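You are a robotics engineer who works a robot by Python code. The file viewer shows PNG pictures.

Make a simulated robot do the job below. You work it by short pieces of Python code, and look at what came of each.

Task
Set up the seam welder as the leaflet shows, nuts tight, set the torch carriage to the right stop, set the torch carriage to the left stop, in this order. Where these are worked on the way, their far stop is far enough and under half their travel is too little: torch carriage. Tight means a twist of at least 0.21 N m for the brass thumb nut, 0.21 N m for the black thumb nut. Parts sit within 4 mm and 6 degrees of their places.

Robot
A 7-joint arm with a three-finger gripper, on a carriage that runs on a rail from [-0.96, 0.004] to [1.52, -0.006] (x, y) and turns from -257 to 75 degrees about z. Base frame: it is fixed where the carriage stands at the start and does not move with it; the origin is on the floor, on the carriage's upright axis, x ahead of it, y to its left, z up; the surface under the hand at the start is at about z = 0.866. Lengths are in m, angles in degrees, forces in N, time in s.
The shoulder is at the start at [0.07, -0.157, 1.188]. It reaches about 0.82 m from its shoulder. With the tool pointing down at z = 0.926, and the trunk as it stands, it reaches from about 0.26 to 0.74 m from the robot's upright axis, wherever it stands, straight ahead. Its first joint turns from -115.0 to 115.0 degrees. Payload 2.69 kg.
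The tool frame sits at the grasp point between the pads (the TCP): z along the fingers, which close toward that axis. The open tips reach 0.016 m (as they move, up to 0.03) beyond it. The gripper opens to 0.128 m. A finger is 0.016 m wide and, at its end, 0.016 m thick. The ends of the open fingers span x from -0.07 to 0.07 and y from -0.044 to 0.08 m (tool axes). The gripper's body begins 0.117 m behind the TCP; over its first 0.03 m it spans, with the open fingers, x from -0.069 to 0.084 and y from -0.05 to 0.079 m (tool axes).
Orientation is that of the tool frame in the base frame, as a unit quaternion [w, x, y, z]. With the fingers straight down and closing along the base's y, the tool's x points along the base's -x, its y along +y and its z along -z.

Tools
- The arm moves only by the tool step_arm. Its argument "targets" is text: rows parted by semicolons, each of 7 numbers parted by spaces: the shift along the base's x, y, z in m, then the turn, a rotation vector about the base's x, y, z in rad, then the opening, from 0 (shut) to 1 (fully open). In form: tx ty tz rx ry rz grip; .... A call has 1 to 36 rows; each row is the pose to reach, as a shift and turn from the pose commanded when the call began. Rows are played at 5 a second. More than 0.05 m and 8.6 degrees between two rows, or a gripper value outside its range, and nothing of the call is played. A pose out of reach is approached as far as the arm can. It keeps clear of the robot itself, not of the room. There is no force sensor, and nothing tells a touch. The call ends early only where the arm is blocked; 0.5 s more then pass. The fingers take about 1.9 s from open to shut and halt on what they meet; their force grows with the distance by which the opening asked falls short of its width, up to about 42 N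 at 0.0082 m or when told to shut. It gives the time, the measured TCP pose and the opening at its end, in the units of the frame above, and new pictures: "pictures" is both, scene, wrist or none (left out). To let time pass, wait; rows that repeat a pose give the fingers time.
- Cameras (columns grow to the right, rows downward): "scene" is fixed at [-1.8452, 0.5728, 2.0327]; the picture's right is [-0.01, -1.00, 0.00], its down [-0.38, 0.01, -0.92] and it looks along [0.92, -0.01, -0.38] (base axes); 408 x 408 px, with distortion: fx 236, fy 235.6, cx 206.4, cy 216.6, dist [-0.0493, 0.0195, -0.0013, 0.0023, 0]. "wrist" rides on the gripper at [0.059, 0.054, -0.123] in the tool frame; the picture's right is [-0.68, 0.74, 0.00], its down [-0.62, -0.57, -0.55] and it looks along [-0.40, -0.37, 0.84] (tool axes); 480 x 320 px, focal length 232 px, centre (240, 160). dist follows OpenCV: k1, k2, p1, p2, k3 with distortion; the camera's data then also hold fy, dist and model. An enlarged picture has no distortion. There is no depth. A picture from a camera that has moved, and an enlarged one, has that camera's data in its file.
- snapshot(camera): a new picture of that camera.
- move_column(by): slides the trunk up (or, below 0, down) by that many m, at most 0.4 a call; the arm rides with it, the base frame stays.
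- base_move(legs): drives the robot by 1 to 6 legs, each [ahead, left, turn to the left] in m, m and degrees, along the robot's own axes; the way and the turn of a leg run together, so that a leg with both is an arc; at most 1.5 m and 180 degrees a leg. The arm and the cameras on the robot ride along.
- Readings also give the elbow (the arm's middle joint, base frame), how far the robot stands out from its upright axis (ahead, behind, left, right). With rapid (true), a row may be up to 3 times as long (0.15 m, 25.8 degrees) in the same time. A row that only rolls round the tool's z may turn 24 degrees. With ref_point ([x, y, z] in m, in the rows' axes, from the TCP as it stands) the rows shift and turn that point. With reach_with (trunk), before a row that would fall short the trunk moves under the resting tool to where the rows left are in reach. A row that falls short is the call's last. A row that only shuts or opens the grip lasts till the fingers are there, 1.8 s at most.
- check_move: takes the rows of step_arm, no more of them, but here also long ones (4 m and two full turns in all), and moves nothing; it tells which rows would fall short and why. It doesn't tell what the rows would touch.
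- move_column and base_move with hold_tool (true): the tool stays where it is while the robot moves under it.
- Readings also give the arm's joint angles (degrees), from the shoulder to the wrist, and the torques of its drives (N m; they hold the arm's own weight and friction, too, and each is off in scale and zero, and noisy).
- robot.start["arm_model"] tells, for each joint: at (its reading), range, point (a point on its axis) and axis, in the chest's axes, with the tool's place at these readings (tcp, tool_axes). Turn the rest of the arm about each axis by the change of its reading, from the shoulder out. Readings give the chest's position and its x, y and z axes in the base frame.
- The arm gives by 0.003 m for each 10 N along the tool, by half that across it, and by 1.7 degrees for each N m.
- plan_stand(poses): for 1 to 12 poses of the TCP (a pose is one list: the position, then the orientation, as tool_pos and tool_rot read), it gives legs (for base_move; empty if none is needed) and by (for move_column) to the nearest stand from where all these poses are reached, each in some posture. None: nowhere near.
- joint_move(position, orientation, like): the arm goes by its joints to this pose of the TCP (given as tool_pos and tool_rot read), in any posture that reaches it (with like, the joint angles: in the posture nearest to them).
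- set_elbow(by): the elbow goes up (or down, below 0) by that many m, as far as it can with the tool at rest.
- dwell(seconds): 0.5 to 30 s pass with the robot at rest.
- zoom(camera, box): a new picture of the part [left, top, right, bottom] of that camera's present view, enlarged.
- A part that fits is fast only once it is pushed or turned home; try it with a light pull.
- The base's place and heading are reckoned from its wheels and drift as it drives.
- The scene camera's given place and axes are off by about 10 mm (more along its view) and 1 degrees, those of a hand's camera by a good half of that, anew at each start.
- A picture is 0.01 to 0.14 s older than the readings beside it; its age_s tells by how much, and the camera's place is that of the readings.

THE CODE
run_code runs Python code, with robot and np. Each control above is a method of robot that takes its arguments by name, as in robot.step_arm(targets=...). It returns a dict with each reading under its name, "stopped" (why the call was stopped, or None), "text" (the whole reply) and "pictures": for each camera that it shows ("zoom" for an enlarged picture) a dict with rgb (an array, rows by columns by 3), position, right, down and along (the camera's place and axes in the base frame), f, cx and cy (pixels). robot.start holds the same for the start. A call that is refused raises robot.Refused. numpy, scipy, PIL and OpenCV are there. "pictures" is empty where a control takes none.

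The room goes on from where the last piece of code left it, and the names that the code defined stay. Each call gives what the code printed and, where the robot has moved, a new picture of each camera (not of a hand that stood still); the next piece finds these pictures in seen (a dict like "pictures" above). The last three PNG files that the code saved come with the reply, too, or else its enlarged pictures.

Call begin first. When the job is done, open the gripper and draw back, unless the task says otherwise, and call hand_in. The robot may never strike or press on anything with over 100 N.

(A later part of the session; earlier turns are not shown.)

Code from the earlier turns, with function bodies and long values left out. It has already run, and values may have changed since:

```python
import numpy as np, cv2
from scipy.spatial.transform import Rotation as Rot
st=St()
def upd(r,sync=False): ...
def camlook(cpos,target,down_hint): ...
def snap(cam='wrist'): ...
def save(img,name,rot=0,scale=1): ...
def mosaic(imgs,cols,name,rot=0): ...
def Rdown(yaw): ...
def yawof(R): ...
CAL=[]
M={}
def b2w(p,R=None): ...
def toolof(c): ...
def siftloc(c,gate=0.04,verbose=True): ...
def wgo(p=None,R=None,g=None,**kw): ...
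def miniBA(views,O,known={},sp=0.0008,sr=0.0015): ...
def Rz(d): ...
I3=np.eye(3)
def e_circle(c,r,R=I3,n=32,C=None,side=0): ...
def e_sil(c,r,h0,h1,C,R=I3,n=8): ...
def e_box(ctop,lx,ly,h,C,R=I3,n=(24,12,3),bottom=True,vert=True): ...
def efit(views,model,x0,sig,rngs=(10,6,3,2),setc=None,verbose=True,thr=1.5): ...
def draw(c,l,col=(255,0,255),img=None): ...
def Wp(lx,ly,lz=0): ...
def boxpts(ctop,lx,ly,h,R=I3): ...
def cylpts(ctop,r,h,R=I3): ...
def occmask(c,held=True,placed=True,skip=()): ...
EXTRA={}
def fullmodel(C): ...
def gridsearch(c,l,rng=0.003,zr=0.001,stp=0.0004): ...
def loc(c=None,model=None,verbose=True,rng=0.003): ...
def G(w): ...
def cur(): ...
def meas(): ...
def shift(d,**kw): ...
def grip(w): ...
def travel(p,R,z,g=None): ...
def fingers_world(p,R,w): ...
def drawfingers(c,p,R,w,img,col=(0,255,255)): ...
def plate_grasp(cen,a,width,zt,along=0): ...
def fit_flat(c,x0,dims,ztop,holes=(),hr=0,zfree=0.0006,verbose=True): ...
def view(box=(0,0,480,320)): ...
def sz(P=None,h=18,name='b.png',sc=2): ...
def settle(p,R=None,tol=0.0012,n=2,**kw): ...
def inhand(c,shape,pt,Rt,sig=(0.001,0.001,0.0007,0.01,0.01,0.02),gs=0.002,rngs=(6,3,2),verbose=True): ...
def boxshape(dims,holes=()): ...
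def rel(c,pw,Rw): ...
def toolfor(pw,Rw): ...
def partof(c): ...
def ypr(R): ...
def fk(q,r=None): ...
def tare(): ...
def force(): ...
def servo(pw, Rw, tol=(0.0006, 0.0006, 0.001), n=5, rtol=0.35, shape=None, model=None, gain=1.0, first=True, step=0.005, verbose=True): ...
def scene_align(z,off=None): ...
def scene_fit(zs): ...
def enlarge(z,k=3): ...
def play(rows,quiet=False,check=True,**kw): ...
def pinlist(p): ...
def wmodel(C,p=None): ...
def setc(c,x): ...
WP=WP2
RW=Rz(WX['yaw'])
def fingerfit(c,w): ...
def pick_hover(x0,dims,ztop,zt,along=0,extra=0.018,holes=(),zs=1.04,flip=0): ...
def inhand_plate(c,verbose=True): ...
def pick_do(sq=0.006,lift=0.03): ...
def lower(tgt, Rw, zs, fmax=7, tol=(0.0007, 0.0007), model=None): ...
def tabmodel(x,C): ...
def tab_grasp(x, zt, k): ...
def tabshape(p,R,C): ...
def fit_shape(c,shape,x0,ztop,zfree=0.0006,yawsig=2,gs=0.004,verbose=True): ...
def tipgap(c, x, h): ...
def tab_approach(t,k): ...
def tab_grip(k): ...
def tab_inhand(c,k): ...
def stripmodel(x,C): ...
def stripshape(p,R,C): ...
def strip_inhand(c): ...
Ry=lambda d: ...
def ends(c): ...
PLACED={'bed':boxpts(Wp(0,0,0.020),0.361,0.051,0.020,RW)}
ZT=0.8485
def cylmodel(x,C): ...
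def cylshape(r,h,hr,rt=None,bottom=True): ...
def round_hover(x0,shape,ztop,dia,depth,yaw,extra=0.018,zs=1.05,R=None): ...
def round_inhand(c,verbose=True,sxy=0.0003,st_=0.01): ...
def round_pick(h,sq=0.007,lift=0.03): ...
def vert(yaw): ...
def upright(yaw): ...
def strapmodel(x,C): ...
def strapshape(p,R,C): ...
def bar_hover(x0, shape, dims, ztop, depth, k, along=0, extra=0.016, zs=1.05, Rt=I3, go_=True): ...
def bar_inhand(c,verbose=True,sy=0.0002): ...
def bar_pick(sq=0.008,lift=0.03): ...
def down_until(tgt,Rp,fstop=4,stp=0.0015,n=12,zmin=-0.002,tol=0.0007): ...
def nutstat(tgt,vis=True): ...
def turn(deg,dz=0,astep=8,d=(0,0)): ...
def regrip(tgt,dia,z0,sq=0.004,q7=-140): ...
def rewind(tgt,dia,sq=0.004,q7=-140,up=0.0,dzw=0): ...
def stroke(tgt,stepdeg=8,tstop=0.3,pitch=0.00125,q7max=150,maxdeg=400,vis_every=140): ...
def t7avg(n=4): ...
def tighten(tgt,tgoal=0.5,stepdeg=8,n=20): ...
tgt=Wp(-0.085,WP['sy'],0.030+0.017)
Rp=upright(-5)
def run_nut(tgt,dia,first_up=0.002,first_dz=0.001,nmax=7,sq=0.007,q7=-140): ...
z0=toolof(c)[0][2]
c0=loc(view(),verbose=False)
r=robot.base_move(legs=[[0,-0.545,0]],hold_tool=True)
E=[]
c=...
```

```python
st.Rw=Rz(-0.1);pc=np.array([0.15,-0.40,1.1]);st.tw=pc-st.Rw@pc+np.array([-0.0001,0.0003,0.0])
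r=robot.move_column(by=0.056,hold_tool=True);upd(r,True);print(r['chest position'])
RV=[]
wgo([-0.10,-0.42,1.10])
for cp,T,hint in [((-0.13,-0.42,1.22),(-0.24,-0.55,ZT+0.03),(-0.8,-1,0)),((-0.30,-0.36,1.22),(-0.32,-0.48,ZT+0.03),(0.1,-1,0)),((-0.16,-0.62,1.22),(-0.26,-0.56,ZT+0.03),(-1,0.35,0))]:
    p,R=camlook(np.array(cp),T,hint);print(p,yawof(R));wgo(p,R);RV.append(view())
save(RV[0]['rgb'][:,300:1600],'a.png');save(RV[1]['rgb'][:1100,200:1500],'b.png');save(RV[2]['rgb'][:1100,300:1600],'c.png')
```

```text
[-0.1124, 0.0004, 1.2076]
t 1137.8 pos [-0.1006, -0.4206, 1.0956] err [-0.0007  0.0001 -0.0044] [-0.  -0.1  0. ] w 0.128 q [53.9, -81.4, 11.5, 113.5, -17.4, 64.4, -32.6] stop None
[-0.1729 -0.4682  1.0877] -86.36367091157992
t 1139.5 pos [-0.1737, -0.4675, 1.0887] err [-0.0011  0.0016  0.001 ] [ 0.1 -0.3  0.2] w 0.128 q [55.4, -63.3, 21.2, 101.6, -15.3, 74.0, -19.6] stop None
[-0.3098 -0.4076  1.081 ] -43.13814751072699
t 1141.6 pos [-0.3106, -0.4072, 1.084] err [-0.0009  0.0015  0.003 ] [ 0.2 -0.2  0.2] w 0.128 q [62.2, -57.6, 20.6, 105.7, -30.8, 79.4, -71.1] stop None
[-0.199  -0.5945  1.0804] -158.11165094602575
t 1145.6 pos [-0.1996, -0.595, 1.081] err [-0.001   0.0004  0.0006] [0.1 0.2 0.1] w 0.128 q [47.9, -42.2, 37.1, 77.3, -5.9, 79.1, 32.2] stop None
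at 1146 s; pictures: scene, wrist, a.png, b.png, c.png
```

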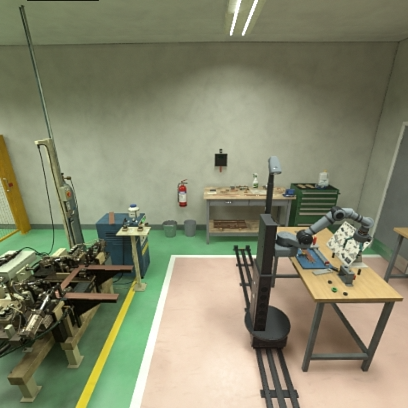

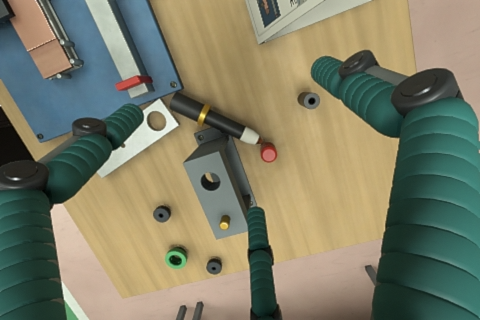

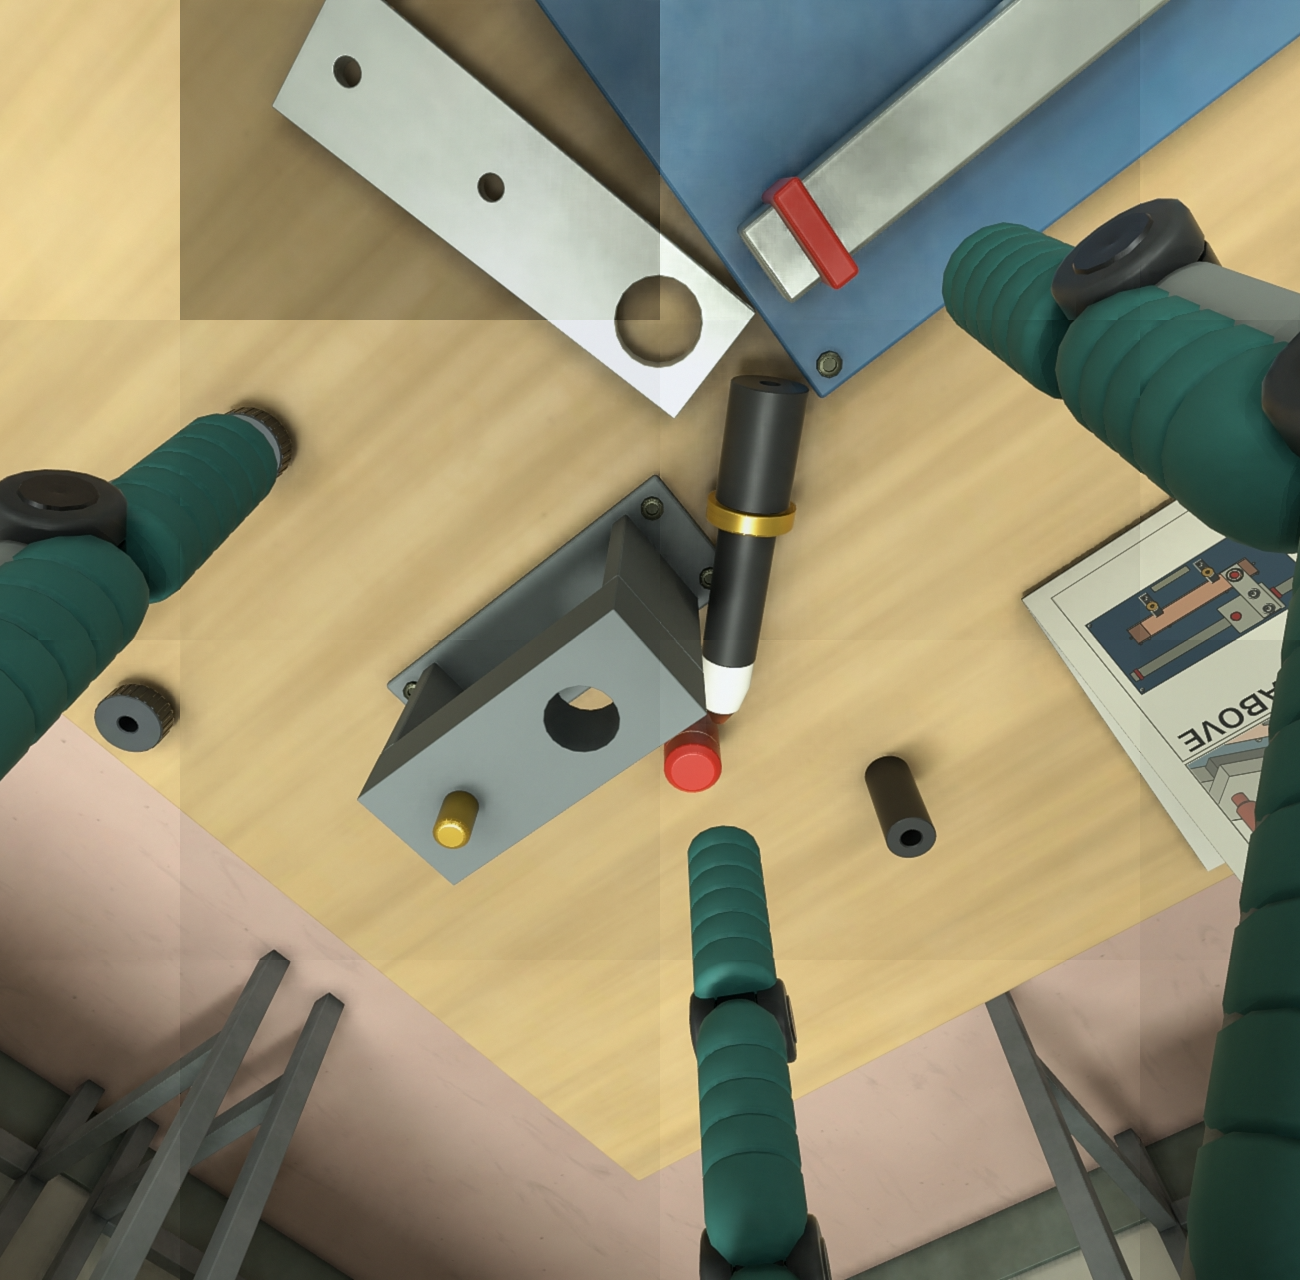

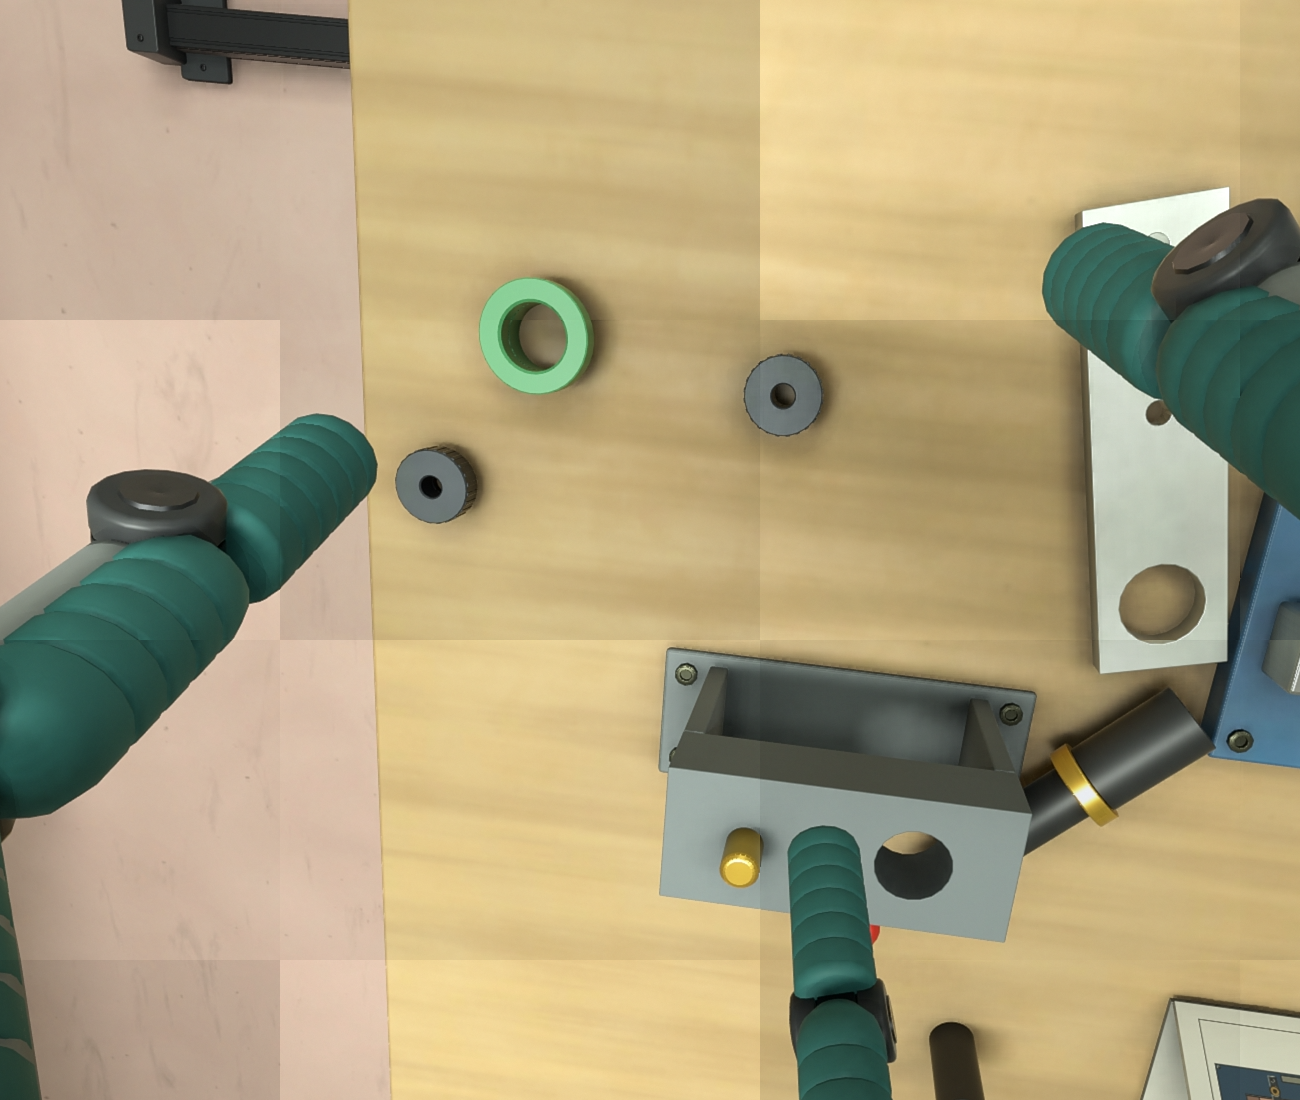

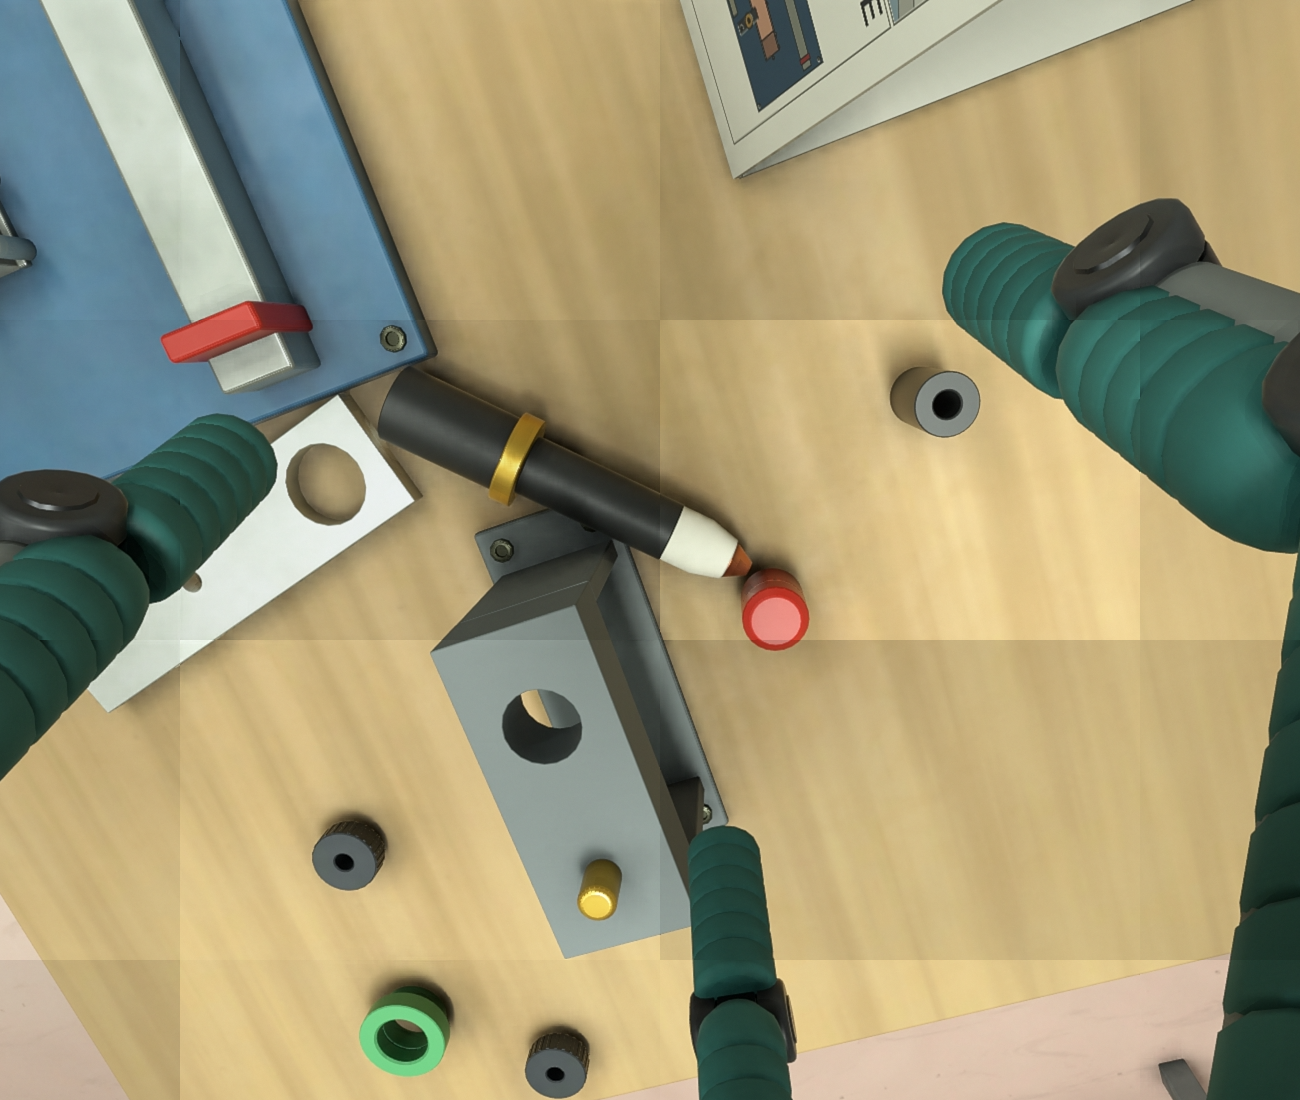

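```python
a,b,c=RV
A=lambda u,v:(a,u+300,v);B=lambda u,v:(b,u+200,v);C_=lambda u,v:(c,u+300,v)
O={'scBR':[A(829,364),B(1240,741),C_(392,339)],'ss1':[A(652,508),B(1011,714),C_(501,550)],'ss2':[A(411,690),B(686,674)],
'top1':[A(613,611),B(1031,815),C_(431,653)],'top2':[A(358,798),B(669,768),C_(566,958)],'top3':[A(454,884),B(660,894)],'top4':[A(706,714),B(1004,941),C_(576,605)],
'hole':[A(581,719),B(913,865),C_(542,726)],'elec':[A(451,833),B(739,871),C_(596,904)],'cap':[A(692,769),C_(775,622)],'post2':[A(910,837),C_(947,403)],
'nk1':[B(783,395),C_(344,862)],'nk2':[A(127,723),B(431,487),C_(555,1073)],'bush':[B(535,335),C_(403,1040)],
'armA':[A(755,313),B(1226,661),C_(338,395)],'armB':[A(674,417),B(1100,673),C_(414,500)],'armC':[A(273,106),B(1083,212),C_(108,712)],'armh2':[A(491,187),B(1158,412)],'armH':[A(658,321),B(1162,603),C_(326,484)],
'tback':[A(770,384),B(1192,717),C_(393,402)],'ttip':[A(719,722),C_(749,566)],'tring':[A(752,513),B(1086,785),C_(517,458)]}
Q2=miniBA(RV,O,known={'scBR':M['scBR']+[0.0003,0,0.001],'post2':M['post2'],'armh2':M['armh2']})
for c in RV: c['occ2']=None
for k,r_,h,hr in (('post2',0.011,0.048,0.0048),('nk1',0.015,0.013,0.0042),('nk2',0.015,0.013,0.0042),('bush',0.021,0.008,0.0135),('cap',0.0125,0.035,0.0095),('elec',0.006,0.018,0.004)):
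    x=efit(RV,cylmodel,[*Q2[k],r_,h,hr],[.002,.002,.002,.002,.003,.001],rngs=(6,4,2));print(k,(x*1000).round(1))
def armmodel(x,C):
    R=Rz(x[3]);return e_box(x[:3],x[4],x[5],x[6],C,R,n=(30,10,2),vert=False)+e_circle(x[:3]+R@[x[7],0,0],x[10],n=20)+e_circle(x[:3]+R@[x[8],0,0],x[10],n=20)+e_circle(x[:3]+R@[x[9],0,0],x[11],n=32)
cen=(Q2['armA']+Q2['armC'])/2;d=Q2['armB']-Q2['armC'];ya=np.degrees(np.arctan2(d[1],d[0]));L=np.linalg.norm(d);u=d/L
xa=efit(RV,armmodel,[*cen,ya,L,np.linalg.norm(Q2['armA']-Q2['armB']),0.011,(M['armh1']-cen)@u,(Q2['armh2']-cen)@u,(Q2['armH']-cen)@u,0.0048,0.017],[.002,.002,.002,2]+[.002]*8,rngs=(6,4,2));print((xa*1000).round(1))
```

```text
cam corr [[-0.    0.06 -0.02 -0.97  0.14 -0.05]
 [-0.03  0.02  0.02  0.42 -0.41 -0.3 ]
 [-0.01 -0.03 -0.05 -0.32 -1.15  0.12]]
scBR [-121.7 -503.7  866.1] [0.4, 0.3, 0.6]
ss1 [-211.7 -508.1  854.7] [0.1, 0.1, 0.1]
ss2 [-351.5 -506.1  856.2] [0.8, 0.7]
top1 [-222.5 -503.8  953. ] [0.2, 0.2, 0.3]
top2 [-341.7 -502.9  952.4] [1.0, 0.5, 0.5]
top3 [-342.3 -552.5  951.7] [0.4, 0.4]
top4 [-222.7 -553.2  952.2] [0.4, 0.4, 0.1]
hole [-257.3 -527.9  952.3] [0.4, 0.4, 0.8]
elec [-314.2 -527.4  969.8] [0.9, 0.9, 0.5]
cap [-268.9 -606.5  880.2] [1.2, 1.2]
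post2 [-209.3 -685.5  896. ] [0.6, 0.6]
nk1 [-320.9 -385.8  864.4] [0.1, 0.1]
nk2 [-459.3 -435.2  864.7] [0.5, 0.3, 0.4]
bush [-416.4 -372.8  868.2] [1.0, 1.3]
armA [-132.7 -472.4  859.8] [0.6, 0.4, 0.6]
armB [-180.5 -483.7  859.3] [0.3, 0.2, 0.1]
armC [-221.4 -313.5  860.1] [0.3, 0.2, 0.3]
armh2 [-180.4 -379.   859.7] [0.2, 0.5]
armH [-162.6 -451.8  858.9] [0.4, 0.6, 0.5]
tback [-143.3 -495.1  868. ] [0.2, 0.8, 0.7]
ttip [-249.1 -602.9  864.2] [0.8, 0.7]
tring [-178.6 -531.7  866.8] [1.4, 1.3, 0.2]
edges 230 inl 195 med 0.33
post2 [-209.  -685.2  897.5   10.8   48.7    4.5]
edges 165 inl 132 med 0.38
nk1 [-321.2 -386.   864.7   14.8   11.7    4.4]
edges 219 inl 175 med 0.50
nk2 [-459.3 -435.5  865.2   14.9   16.     4.1]
edges 145 inl 133 med 0.35
bush [-416.3 -373.4  869.7   20.6    9.2   12.4]
edges 122 inl 102 med 0.43
cap [-268.5 -607.   879.8   12.8   31.7    9.1]
edges 203 inl 185 med 0.41
elec [-314.3 -527.6  970.     6.3   17.     4.8]
edges 401 inl 382 med 0.21
[  -177.1   -392.9    860.1 -76455.8    175.6     49.4     11.8    -72.1    -14.1     61.       4.7     16.5]
at 1146 s; pictures: none, as the robot has not moved
```

```python
def carmodel(x,C): return e_box(Wp(x[0],x[1],x[2]),x[3],x[4],0.015,C,RW,n=(20,16,2),bottom=False,vert=False)+e_sil(Wp(x[5],x[6],0),x[7],0.075,0.120,C,n=12)
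for c in CAL: c['occ2']=None
xc=efit(CAL,carmodel,[0.099,-0.1055,0.046,0.128,0.092,0.058,-0.105,0.013],[.002]*8,rngs=(6,4,2));print(xc*1000)
EXTRA['car']=lambda C:carmodel(xc,C)
POST=cylshape(0.011,0.030,0.0046,0.0107);HP=0.049;ZCAR=0.047
travel(np.array([-0.05,-0.52,1.08]),Rdown(-60),1.08)
round_hover([0.0603,-0.600],POST,0.8975,0.022,0.016,-60,zs=1.06)
```

```text
edges 521 inl 500 med 0.21
[  99.3531 -104.2621   48.4681  126.9359   90.6981   57.9394 -105.0362   12.7886]
t 1149.4 pos [-0.0481, -0.5202, 1.0818] err [0.0016 0.0004 0.0018] [-0.2 -0.   0.2] w 0.128 q [43.5, -70.0, 28.4, 91.2, -19.6, 70.9, -23.6] stop None
t 1151.8 pos [0.0608, -0.5988, 0.9748] err [0.0001 0.0017 0.0035] [-0.   0.   0.1] w 0.0595 q [27.3, -58.8, 54.3, 68.2, -18.4, 67.4, -17.3] stop None
fit (70, 55) 0.31 [  61.  -599.7  897.5] -0.0 sd [0.12 0.24 0.56]
settle meas [  60.5 -601.6  933.7] err [-0.5 -2.   0.4] cmd-p [ 0.9 -0.8 -1.9] q [27.6, -59.4, 59.4, 68.1, -16.5, 61.4, -15.3] tq [0.04, 0.31, -16.45, -5.09, 0.02, -0.11, 0.16]
fit (66, 51) 0.32 [  59.5 -602.3  897.4] 0.0 sd [0.12 0.27 0.54]
at 1156 s; pictures: scene, wrist, a.png
```

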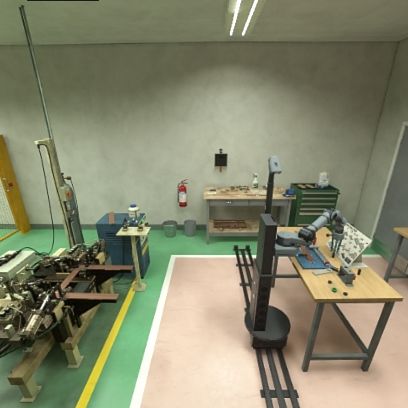

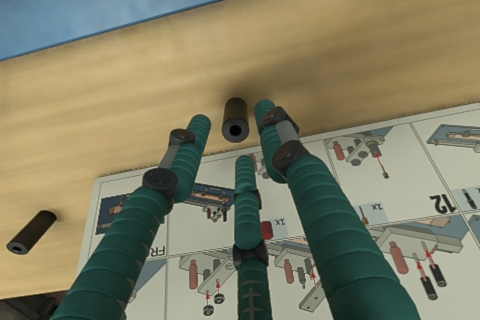

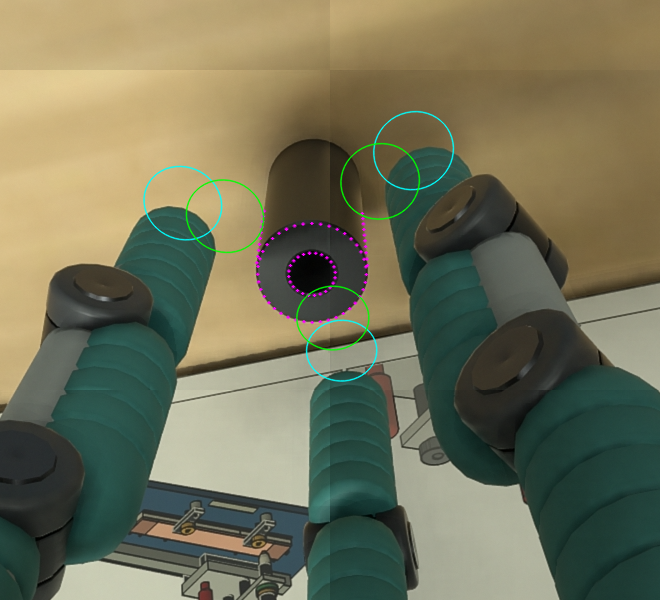

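```python
round_pick(HP,sq=0.007)
ZCAR=0.0485
def post_over(yy,yaw=-110):
    global tgt,Rp,c
    tgt=Wp(0.130,yy,ZCAR+HP);Rp=upright(yaw)
    p,R=toolfor(tgt+[0,0,0.123-ZCAR+0.02],Rp);st.bias=np.zeros(3);st.Rb=I3
    travel(p,R,1.10);tare()
    c=loc(view());round_inhand(c)
    # where is the stud itself
    def sm(x,C): return e_sil(Wp(x[0],x[1],0),WP['rc'],0.10 if 'postB' in PLACED and yy<-0.1 else 0.052,0.119,C,n=24)+e_circle(Wp(x[0],x[1],WP['hc']),WP['ts'],n=20)
    c['occ2']=occmask(c,placed=False);xs_=efit([c],sm,[0.130,yy],[0.001,0.001],rngs=(5,3,2));print('stud',xs_*1000,efit.sd*1000)
    Rp=upright(yaw)
    c=servo(tgt+[0,0,0.123-ZCAR+0.003],Rp,tol=(.0005,.0005,.001),step=0.01,n=8,rtol=0.3);tare()
    save(draw(c,fullmodel(c['position']),(255,255,0),c.get('img'))[:1000,300:1700],'a.png',0,0.7)
post_over(-0.133)
```

```text
settle meas [  58.4 -601.8  911.2] err [-1.   0.4  1. ] cmd-p [0. 0. 0.] q [27.6, -59.0, 62.2, 67.5, -15.6, 58.7, -14.8] tq [0.28, -0.15, -16.8, -5.1, -0.01, -0.09, 0.07]
F [-0.  0. -1.]
fit (73, 49) 0.59 [  60.  -599.   898.3] 0.0 sd [0.14 0.5  1.03]
Traceback (most recent call last):
  File "code109", line 2, in <module>
    round_pick(HP,sq=0.007)
    ~~~~~~~~~~^^^^^^^^^^^^^
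  File "code77", line 25, in round_pick
    if efit.info[1]<20 or np.linalg.norm(x1[:2]-x[:2])>0.003: save(c['img'],'a.png');raise RuntimeError('moved')
                                                                                     ^^^^^^^^^^^^^^^^^^^^^^^^^^^
RuntimeError: moved
at 1157 s; pictures: scene, wrist, a.png
```

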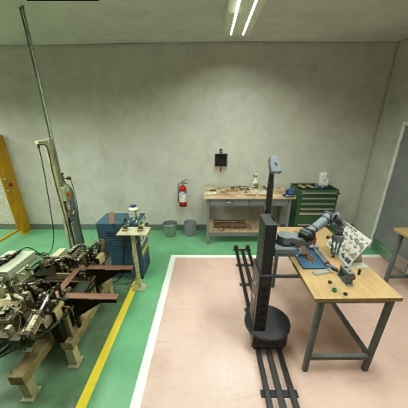

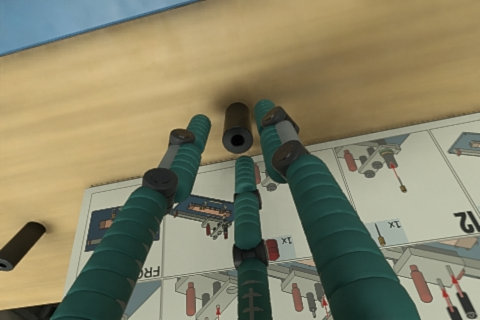

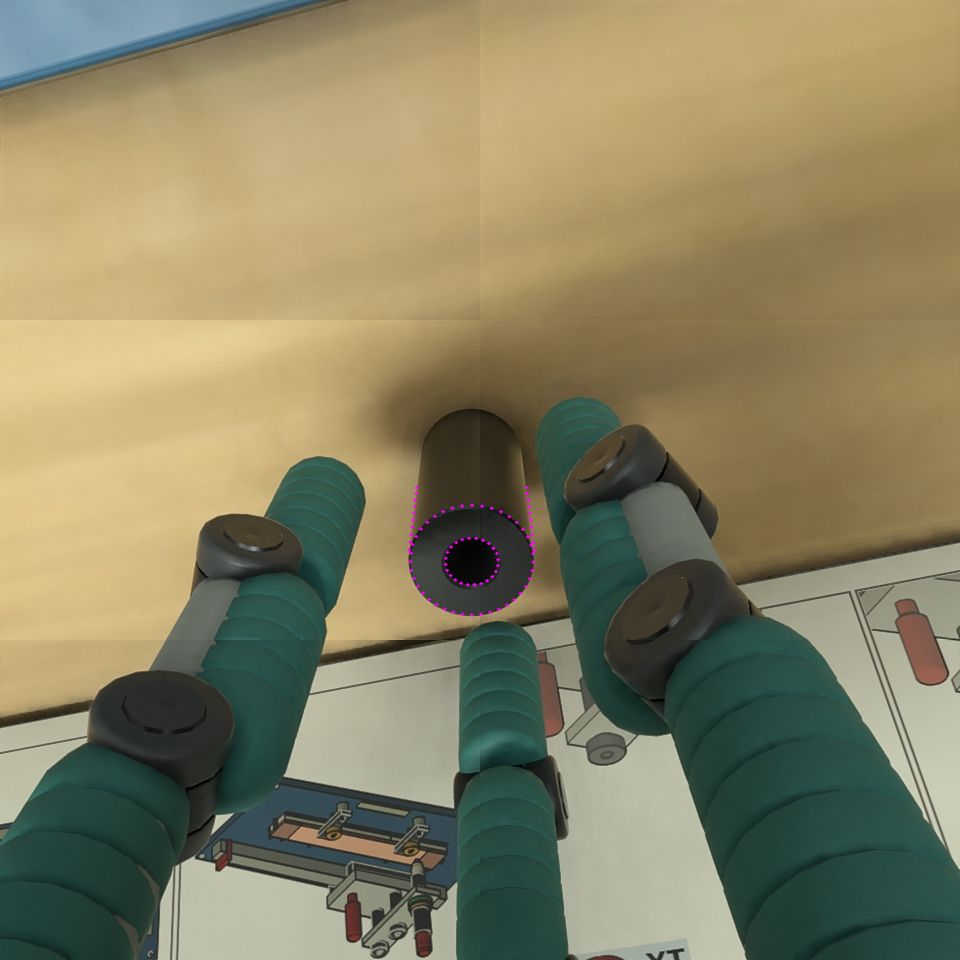

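```python
st.pk['x']=np.array([0.0601,-0.6001,0.8977,0])
round_pick(HP,sq=0.007)
ZCAR=0.0485
def post_over(yy,yaw=-110):
    global tgt,Rp,c
    tgt=Wp(0.130,yy,ZCAR+HP);Rp=upright(yaw)
    p,R=toolfor(tgt+[0,0,0.123-ZCAR+0.02],Rp);st.bias=np.zeros(3);st.Rb=I3
    travel(p,R,1.10);tare()
    c=loc(view());round_inhand(c)
    def sm(x,C): return e_sil(Wp(x[0],x[1],0),WP['rc'],0.052,0.119,C,n=24)+e_circle(Wp(x[0],x[1],WP['hc']),WP['ts'],n=20)
    c['occ2']=occmask(c,placed=False);xs_=efit([c],sm,[0.130,yy],[0.001,0.001],rngs=(5,3,2));print('stud',xs_*1000,efit.sd*1000)
    Rp=upright(yaw)
    c=servo(tgt+[0,0,0.123-ZCAR+0.003],Rp,tol=(.0005,.0005,.001),step=0.01,n=8,rtol=0.3);tare()
    save(draw(c,fullmodel(c['position']),(255,255,0),c.get('img'))[:1000,300:1700],'a.png',0,0.7)
post_over(-0.133)
```

```text
settle meas [  59.6 -599.3  909.8] err [-0.5  0.8 -0.7] cmd-p [-0.   0.4 -1.8] q [28.1, -59.8, 62.1, 68.2, -15.4, 58.0, -14.1] tq [0.11, 0.54, -16.62, -4.96, 0.11, -0.13, 0.12]
F [0. 1. 1.]
fit (68, 50) 0.49 [  60.  -600.2  898. ] 0.0 sd [0.18 0.56 1.06]
d [ 0.2199 -0.8037  0.9578]
grip asked 27.0 reads 26.3
grip asked 15.0 reads 21.3
inhand (18, 15) 0.53 pt [-0.14  0.04 11.33] d [-0.14  0.04 -0.49] drot [-0.09  0.05  0.  ] tilt [-0.05 -0.09]
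w 0.0213
t 1166.6 pos [0.2564, -0.4878, 1.0684] err [-0.0025  0.0009  0.0008] [ 0.1 -0.   0.2] w 0.0213 q [4.0, -58.6, 46.9, 58.7, -26.1, 88.7, 48.1] stop None
loc (325, 309) 0.18 p [ 256.6 -487.2 1069. ] v-m [0.5 0.2 0.1] [0.05 0.06 0.09] v-c [-2.   1.4  1.3] [ 0.07 -0.04  0.29] sd [0.15 0.16 0.37]
inhand (23, 19) 0.33 pt [-0.04  0.01 11.2 ] d [-0.04  0.01 -0.13] drot [-0.03  0.03 -0.  ] tilt [-0.08 -0.12]
edges 46 inl 46 med 0.19
stud [ 129.9172 -133.0336] [0.8018 0.4339]
 servo 292 sd [0.1 0.1 0.3] off [-0.17  1.47  1.6 ] [ 0.07 -0.08  0.31] bias [-0.2  1.5  1.6] F [ 1.  0. -1.]
 servo 278 sd [0.1 0.1 0.3] off [-0.53 -0.27  0.84] [ 0.07 -0.08 -0.2 ] bias [-0.7  1.2  2.4] F [ 0.  0. -1.]
 servo 281 sd [0.1 0.1 0.3] off [ 0.54 -0.26 -0.22] [ 0.06 -0.08 -0.2 ] bias [-0.2  1.2  2.2] F [ 0.  0. -1.]
 servo 278 sd [0.1 0.1 0.3] off [ 0.52 -0.22 -0.23] [ 0.07 -0.08 -0.19] bias [0.3 1.2 2.2] F [ 0.  0. -0.]
 servo 277 sd [0.1 0.1 0.3] off [ 0.51 -0.23 -0.23] [ 0.06 -0.08 -0.2 ] bias [0.8 1.2 2.2] F [ 1.  0. -1.]
 servo 280 sd [0.1 0.1 0.3] off [-0.95 -1.27 -0.49] [ 0.07 -0.08 -0.19] bias [-0.1  0.2  2. ] F [ 1.  0. -0.]
 servo 291 sd [0.1 0.1 0.3] off [ 0.17  0.79 -0.49] [ 0.06 -0.09 -0.19] bias [0.1 1.  2. ] F [ 1.  0. -0.]
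 servo 291 sd [0.1 0.1 0.3] off [ 0.13  0.75 -0.49] [ 0.06 -0.08 -0.19] bias [0.  1.7 2. ] F [ 1.  0. -1.]
at 1175 s; pictures: scene, wrist, a.png
```

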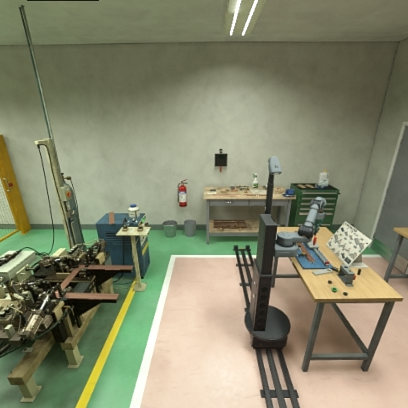

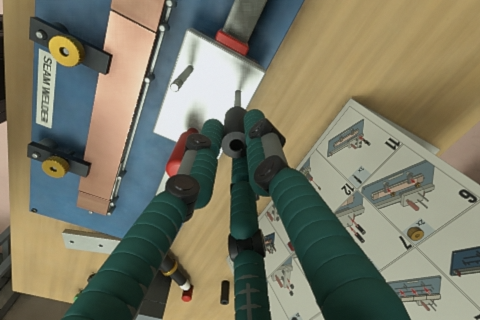

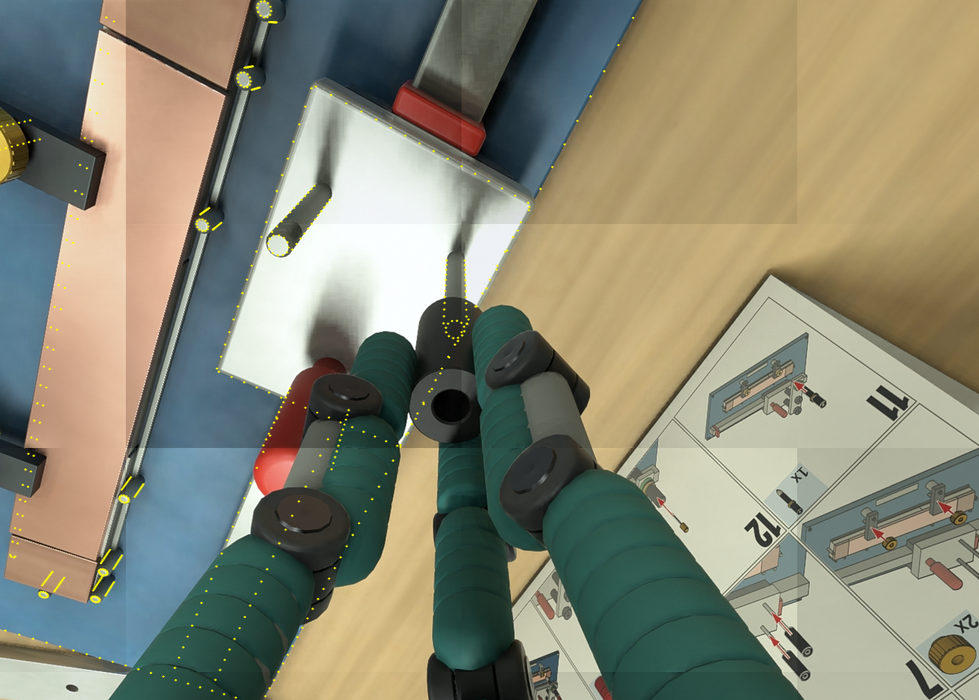

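```python
def post_down(name):
    global c
    c=lower(tgt,Rp,[0.074,0.071,0.067,0.060,0.048,0.036,0.024,0.012,0.004,0.0],fmax=8,tol=(0.0006,0.0006))
    save(c['rgb'][200:800,650:1300],'b.png',0,0.8)
    if partof(c)[0][2]-tgt[2]<0.0025:
        grip(0.032);st.held=None
        shift([0,0,0.06],step=0.01)
        PLACED[name]=cylpts(tgt,0.011,HP);return True
post_down('postB')
```

```text
servo 296 sd [0.1 0.1 0.3] off [ 0.11  0.67 73.87] [ 0.06 -0.09 -0.2 ] bias [0.  2.4 1.8] F [-0. -0. -0.]
 servo 285 sd [0.1 0.1 0.3] off [ 0.08 -0.36 71.79] [ 0.06 -0.09 -0.2 ] bias [-0.   2.   2.6] F [-0. -0. -0.]
 servo 287 sd [0.1 0.1 0.3] off [ 0.1  -0.86 66.74] [ 0.19 -0.06 -0.2 ] bias [-0.   1.5  2.4] F [ 0.  1. -1.]
 servo 293 sd [0.1 0.1 0.3] off [ 0.06 -0.77 60.6 ] [ 0.08 -0.09 -0.2 ] bias [-0.   0.7  3. ] F [-0.  0.  0.]
 servo 284 sd [0.1 0.1 0.3] off [-0.54 -0.39 46.71] [ 0.09 -0.08 -0.2 ] bias [-0.6  0.3  1.7] F [-0. -0. -1.]
 servo 288 sd [0.1 0.1 0.3] off [-0.29  0.3  36.48] [ 0.07 -0.09 -0.21] bias [-0.4  1.   2.2] F [-0. -0. -1.]
 servo 266 sd [0.1 0.1 0.3] off [ 0.01  0.65 24.  ] [ 0.07 -0.09 -0.2 ] bias [-0.1  1.4  2.1] F [ 0. -0. -1.]
 servo 220 sd [0.1 0.1 0.3] off [ 0.7  -0.37 12.13] [ 0.06 -0.12 -0.19] bias [0.6 1.  2.3] F [-0. -0. -1.]
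 servo 222 sd [0.1 0.1 0.3] off [-0.19 -0.77  4.05] [ 0.15 -0.2  -0.18] bias [0.4 0.6 2.3] F [ 1.  1. -1.]
 servo 223 sd [0.1 0.1 0.3] off [-0.16 -0.7   2.21] [-0.02 -0.34 -0.14] bias [ 0.4 -0.1  4.5] F [1. 0. 3.]
grip asked 32.0 reads 31.7
at 1191 s; pictures: scene, wrist, b.png
```

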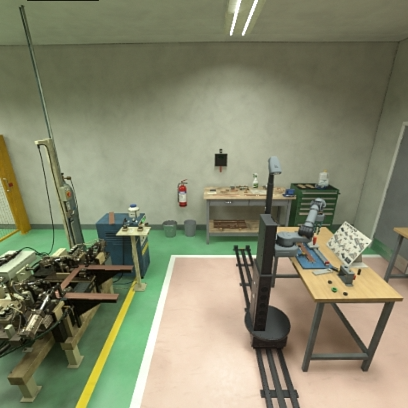

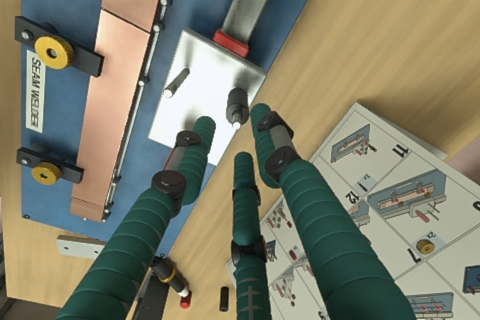

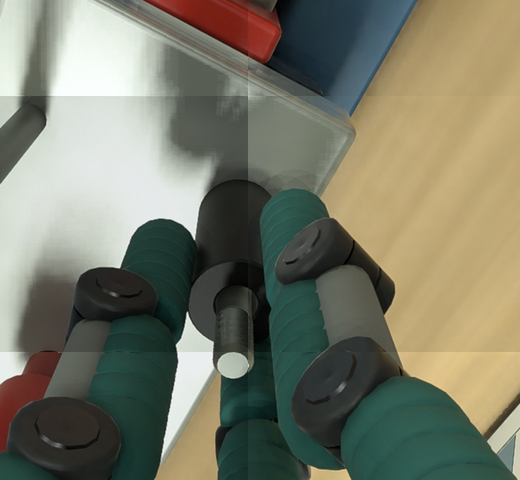

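```python
def round_pick(h,sq=0.007,lift=0.03):
    k=st.pk;x=k['x'];tare()
    settle(k['pose'](x),k['R'],step=0.006);print('F',force().round(0))
    c=view((120,0,360,240));x1=fit_shape(c,k['shape'],x,k['ztop'],0.0015,yawsig=0.01)
    if efit.info[1]<20 or np.linalg.norm(x1[:2]-x[:2])>0.0042: save(c['img'],'a.png');raise RuntimeError('moved')
    d=k['pose'](x1)-meas()[0];print('d',d*1000)
    if np.abs(d[:2]).max()>0.001: shift([d[0],d[1],0])
    st.pt,st.Rt=rel(c,x1[:3],I3);st.Rt=k['R'].T
    grip(k['dia']+0.005);grip(k['dia']-sq)
    shift([0,0,lift],step=0.008)
    c=view((120,0,360,240));round_inhand(c);st.held=cylpts(st.pt,k['dia']/2,h,st.Rt);print('w',st.r['gripper_width'])
    save(c['img'][300:750,250:700],'b.png')
HP=0.050;ZCAR=0.0493
travel(np.array([-0.05,-0.52,1.08]),Rdown(-60),1.08)
round_hover([-0.209,-0.6852],POST,0.898,0.022,0.016,-60,zs=1.06)
round_pick(HP,sq=0.007)
wgo([-0.20,-0.62,1.10],step=0.03,quiet=True)
post_over(-0.075)
```

```text
t 1194.1 pos [-0.0491, -0.515, 1.0809] err [0.0006 0.0056 0.0009] [-0.2  0.1 -0. ] w 0.0317 q [44.6, -71.4, 28.2, 91.9, -19.5, 70.3, -22.9] stop None
t 1197.0 pos [-0.2096, -0.6868, 0.9727] err [-0.0012 -0.0007  0.0009] [ 0.1 -0.1  0.1] w 0.0604 q [33.4, -32.3, 61.9, 51.5, -22.3, 78.9, -53.7] stop None
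fit (72, 48) 0.65 [-207.9 -684.9  898.1] 0.0 sd [0.19 0.27 0.59]
settle meas [-206.9 -685.2  933. ] err [ 1.  -0.2 -0.9] cmd-p [ 0.3 -2.  -2. ] q [35.4, -35.2, 65.9, 51.6, -20.4, 73.7, -51.2] tq [0.44, 0.22, -17.64, -5.01, -0.04, -0.09, 0.15]
fit (66, 51) 0.41 [-208.6 -684.2  898.1] 0.0 sd [0.12 0.27 0.57]
settle meas [-207.8 -683.5  911.6] err [0.8 0.7 0.7] cmd-p [ 0. -0.  0.] q [35.9, -35.6, 68.3, 51.9, -19.4, 70.6, -50.1] tq [-0.23, 0.73, -17.39, -5.59, -0.01, 0.04, 0.07]
F [ 0. -0. -1.]
fit (66, 52) 0.44 [-207.8 -683.8  898.4] 0.0 sd [0.13 0.57 1.13]
d [ 0.1163 -0.2373 -0.5347]
grip asked 27.0 reads 27.1
grip asked 15.0 reads 21.2
inhand (30, 26) 0.35 pt [ 0.04  0.1  14.63] d [0.04 0.1  1.31] drot [ 0.08 -0.04  0.  ] tilt [0.04 0.08]
w 0.0212
t 1211.6 pos [0.2582, -0.4312, 1.0731] err [-0.0007 -0.0004  0.0012] [-0.  -0.1  0.1] w 0.0212 q [8.8, -70.3, 41.9, 66.5, -24.5, 84.9, 56.7] stop None
loc (305, 289) 0.11 p [ 258.7 -430.  1074.6] v-m [1.  1.1 1.2] [ 0.07  0.07 -0.05] v-c [-0.1  0.7  2.7] [ 0.03 -0.    0.06] sd [0.2  0.2  0.24]
inhand (25, 23) 0.37 pt [ 0.01  0.04 14.82] d [0.01 0.04 0.19] drot [ 0.04 -0.02 -0.  ] tilt [0.06 0.11]
edges 35 inl 35 med 0.16
stud [129.9391 -75.031 ] [0.8392 0.4189]
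 servo 282 sd [0.2 0.2 0.2] off [ 1.   -0.14  1.81] [0.02 0.03 0.06] bias [ 1.  -0.1  1.8] F [ 1.  0. -1.]
 servo 293 sd [0.2 0.2 0.2] off [-0.97  0.91  0.75] [0.02 0.04 0.06] bias [0.  0.9 2.6] F [0. 0. 0.]
 servo 278 sd [0.2 0.2 0.2] off [ 0.16 -0.17 -0.42] [0.02 0.03 0.07] bias [0.2 0.7 2.1] F [ 1.  0. -1.]
at 1215 s; pictures: scene, wrist, b.png, a.png
```

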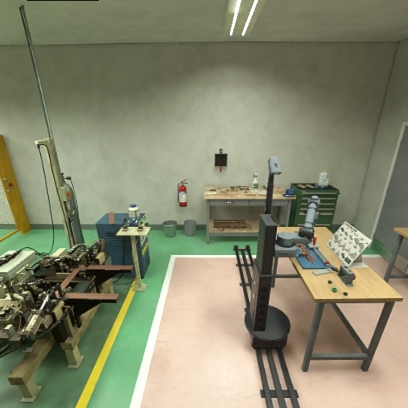

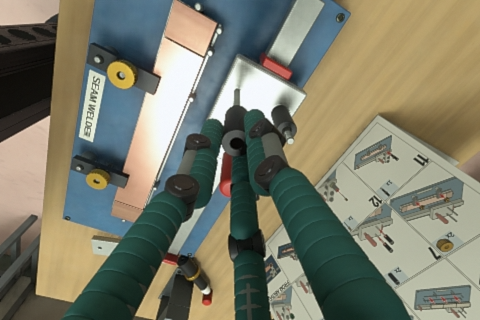

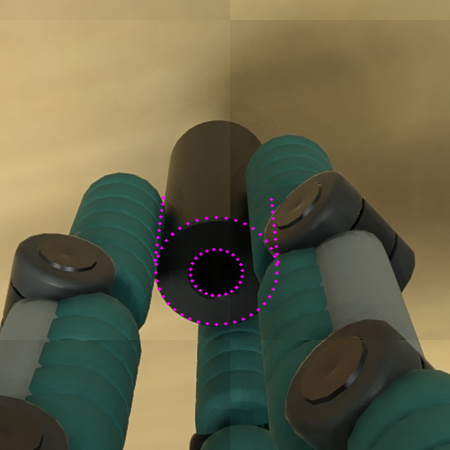

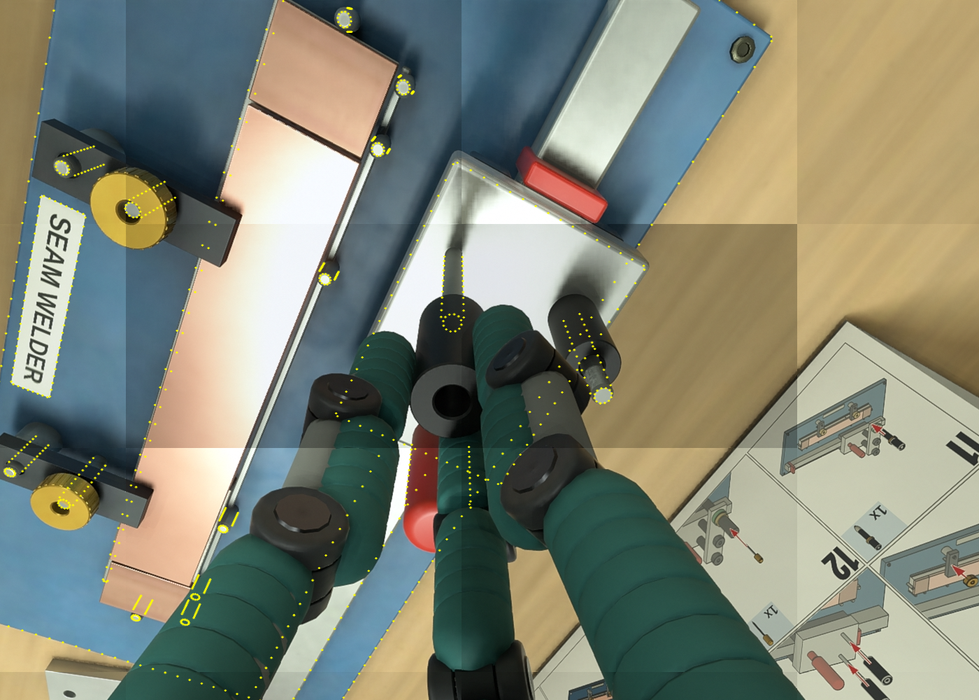

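```python
if post_down('postF'):
    ARM=(0.176,0.050,0.012)
    def armshape(p,R,C): return e_box(p,0.1756,0.0495,0.0116,C,R,n=(36,12,2),vert=False)+e_circle(p+R@[0.0721,0,0],0.0047,R,n=20)+e_circle(p+R@[0.0141,0,0],0.0047,R,n=20)+e_circle(p+R@[-0.061,0,0],0.0165,R,n=36)
    travel(np.array([-0.05,-0.42,1.08]),Rdown(-30),1.08)
    xa2=np.r_[xa[:3],xa[3]+180]
    bar_hover(xa2,armshape,ARM,ZT+0.012,0.008,0,along=0.018,extra=0.014,zs=1.06)
```

```text
servo 289 sd [0.2 0.2 0.2] off [ 0.25  1.28 74.63] [0.02 0.04 0.06] bias [0.3 2.2 2.8] F [-0.  0.  0.]
 servo 288 sd [0.2 0.2 0.2] off [ 0.9  -0.34 70.46] [0.11 0.11 0.06] bias [1.  1.8 2.3] F [-1.  0.  0.]
 servo 290 sd [0.2 0.2 0.2] off [-0.19 -0.7  67.05] [ 0.06 -0.01  0.07] bias [0.7 1.5 2.3] F [-0.  0.  0.]
 servo 290 sd [0.2 0.2 0.2] off [-0.46 -0.69 59.53] [ 0.07 -0.    0.07] bias [0.5 0.8 1.9] F [-0.  0.  0.]
 servo 272 sd [0.2 0.2 0.2] off [-0.51  0.77 48.15] [ 0.07 -0.    0.07] bias [0.4 1.6 2. ] F [-0. -0. -0.]
 servo 248 sd [0.2 0.2 0.2] off [-0.41 -0.06 36.9 ] [ 0.06 -0.01  0.06] bias [0.5 1.5 2.9] F [-0.  0. -0.]
 servo 235 sd [0.1 0.1 0.2] off [-0.73 -0.31 23.5 ] [ 0.09 -0.06  0.08] bias [0.2 1.2 2.4] F [ 1.  1. -1.]
 servo 241 sd [0.1 0.1 0.2] off [-0.25 -0.64 12.31] [ 0.06 -0.02  0.07] bias [-0.   0.9  2.7] F [ 0.  0. -1.]
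 servo 240 sd [0.1 0.1 0.2] off [-0.83 -0.14  3.94] [ 0.07 -0.07  0.08] bias [-0.6  0.8  2.7] F [2. 1. 0.]
 servo 242 sd [0.1 0.1 0.2] off [ 0.29 -0.14 -0.5 ] [ 0.07 -0.01  0.06] bias [-0.3  0.8  2.2] F [-0.  0. -0.]
grip asked 32.0 reads 32.5
t 1235.0 pos [-0.05, -0.4188, 1.0827] err [-0.0001  0.0018  0.0027] [-0.3 -0.1 -0. ] w 0.0325 q [47.5, -82.6, 13.1, 113.1, -16.9, 62.8, -42.2] stop None
t 1238.8 pos [-0.1929, -0.3764, 0.9343] err [0.0008 0.0028 0.0007] [ 0.3 -0.1  0.2] w 0.0859 q [70.6, -85.0, 31.3, 133.5, -4.1, 17.8, -124.4] stop None
fit (111, 108) 0.22 [-177.2 -393.   860.5] 103.48 sd [0.2  0.17 0.41]
settle meas [-195.2 -379.9  897.6] err [-1.3 -1.4  2. ] cmd-p [-1.3 -1.4 -1.9] q [71.3, -85.2, 39.4, 132.0, -1.8, 10.1, -123.4] tq [0.47, 0.35, -11.07, -1.48, -0.02, -0.05, 0.1]
fit (94, 89) 0.33 [-177.2 -393.7  860.9] 103.51 sd [0.25 0.2  0.41]
at 1242 s; pictures: scene, wrist, b.png, a.png
```

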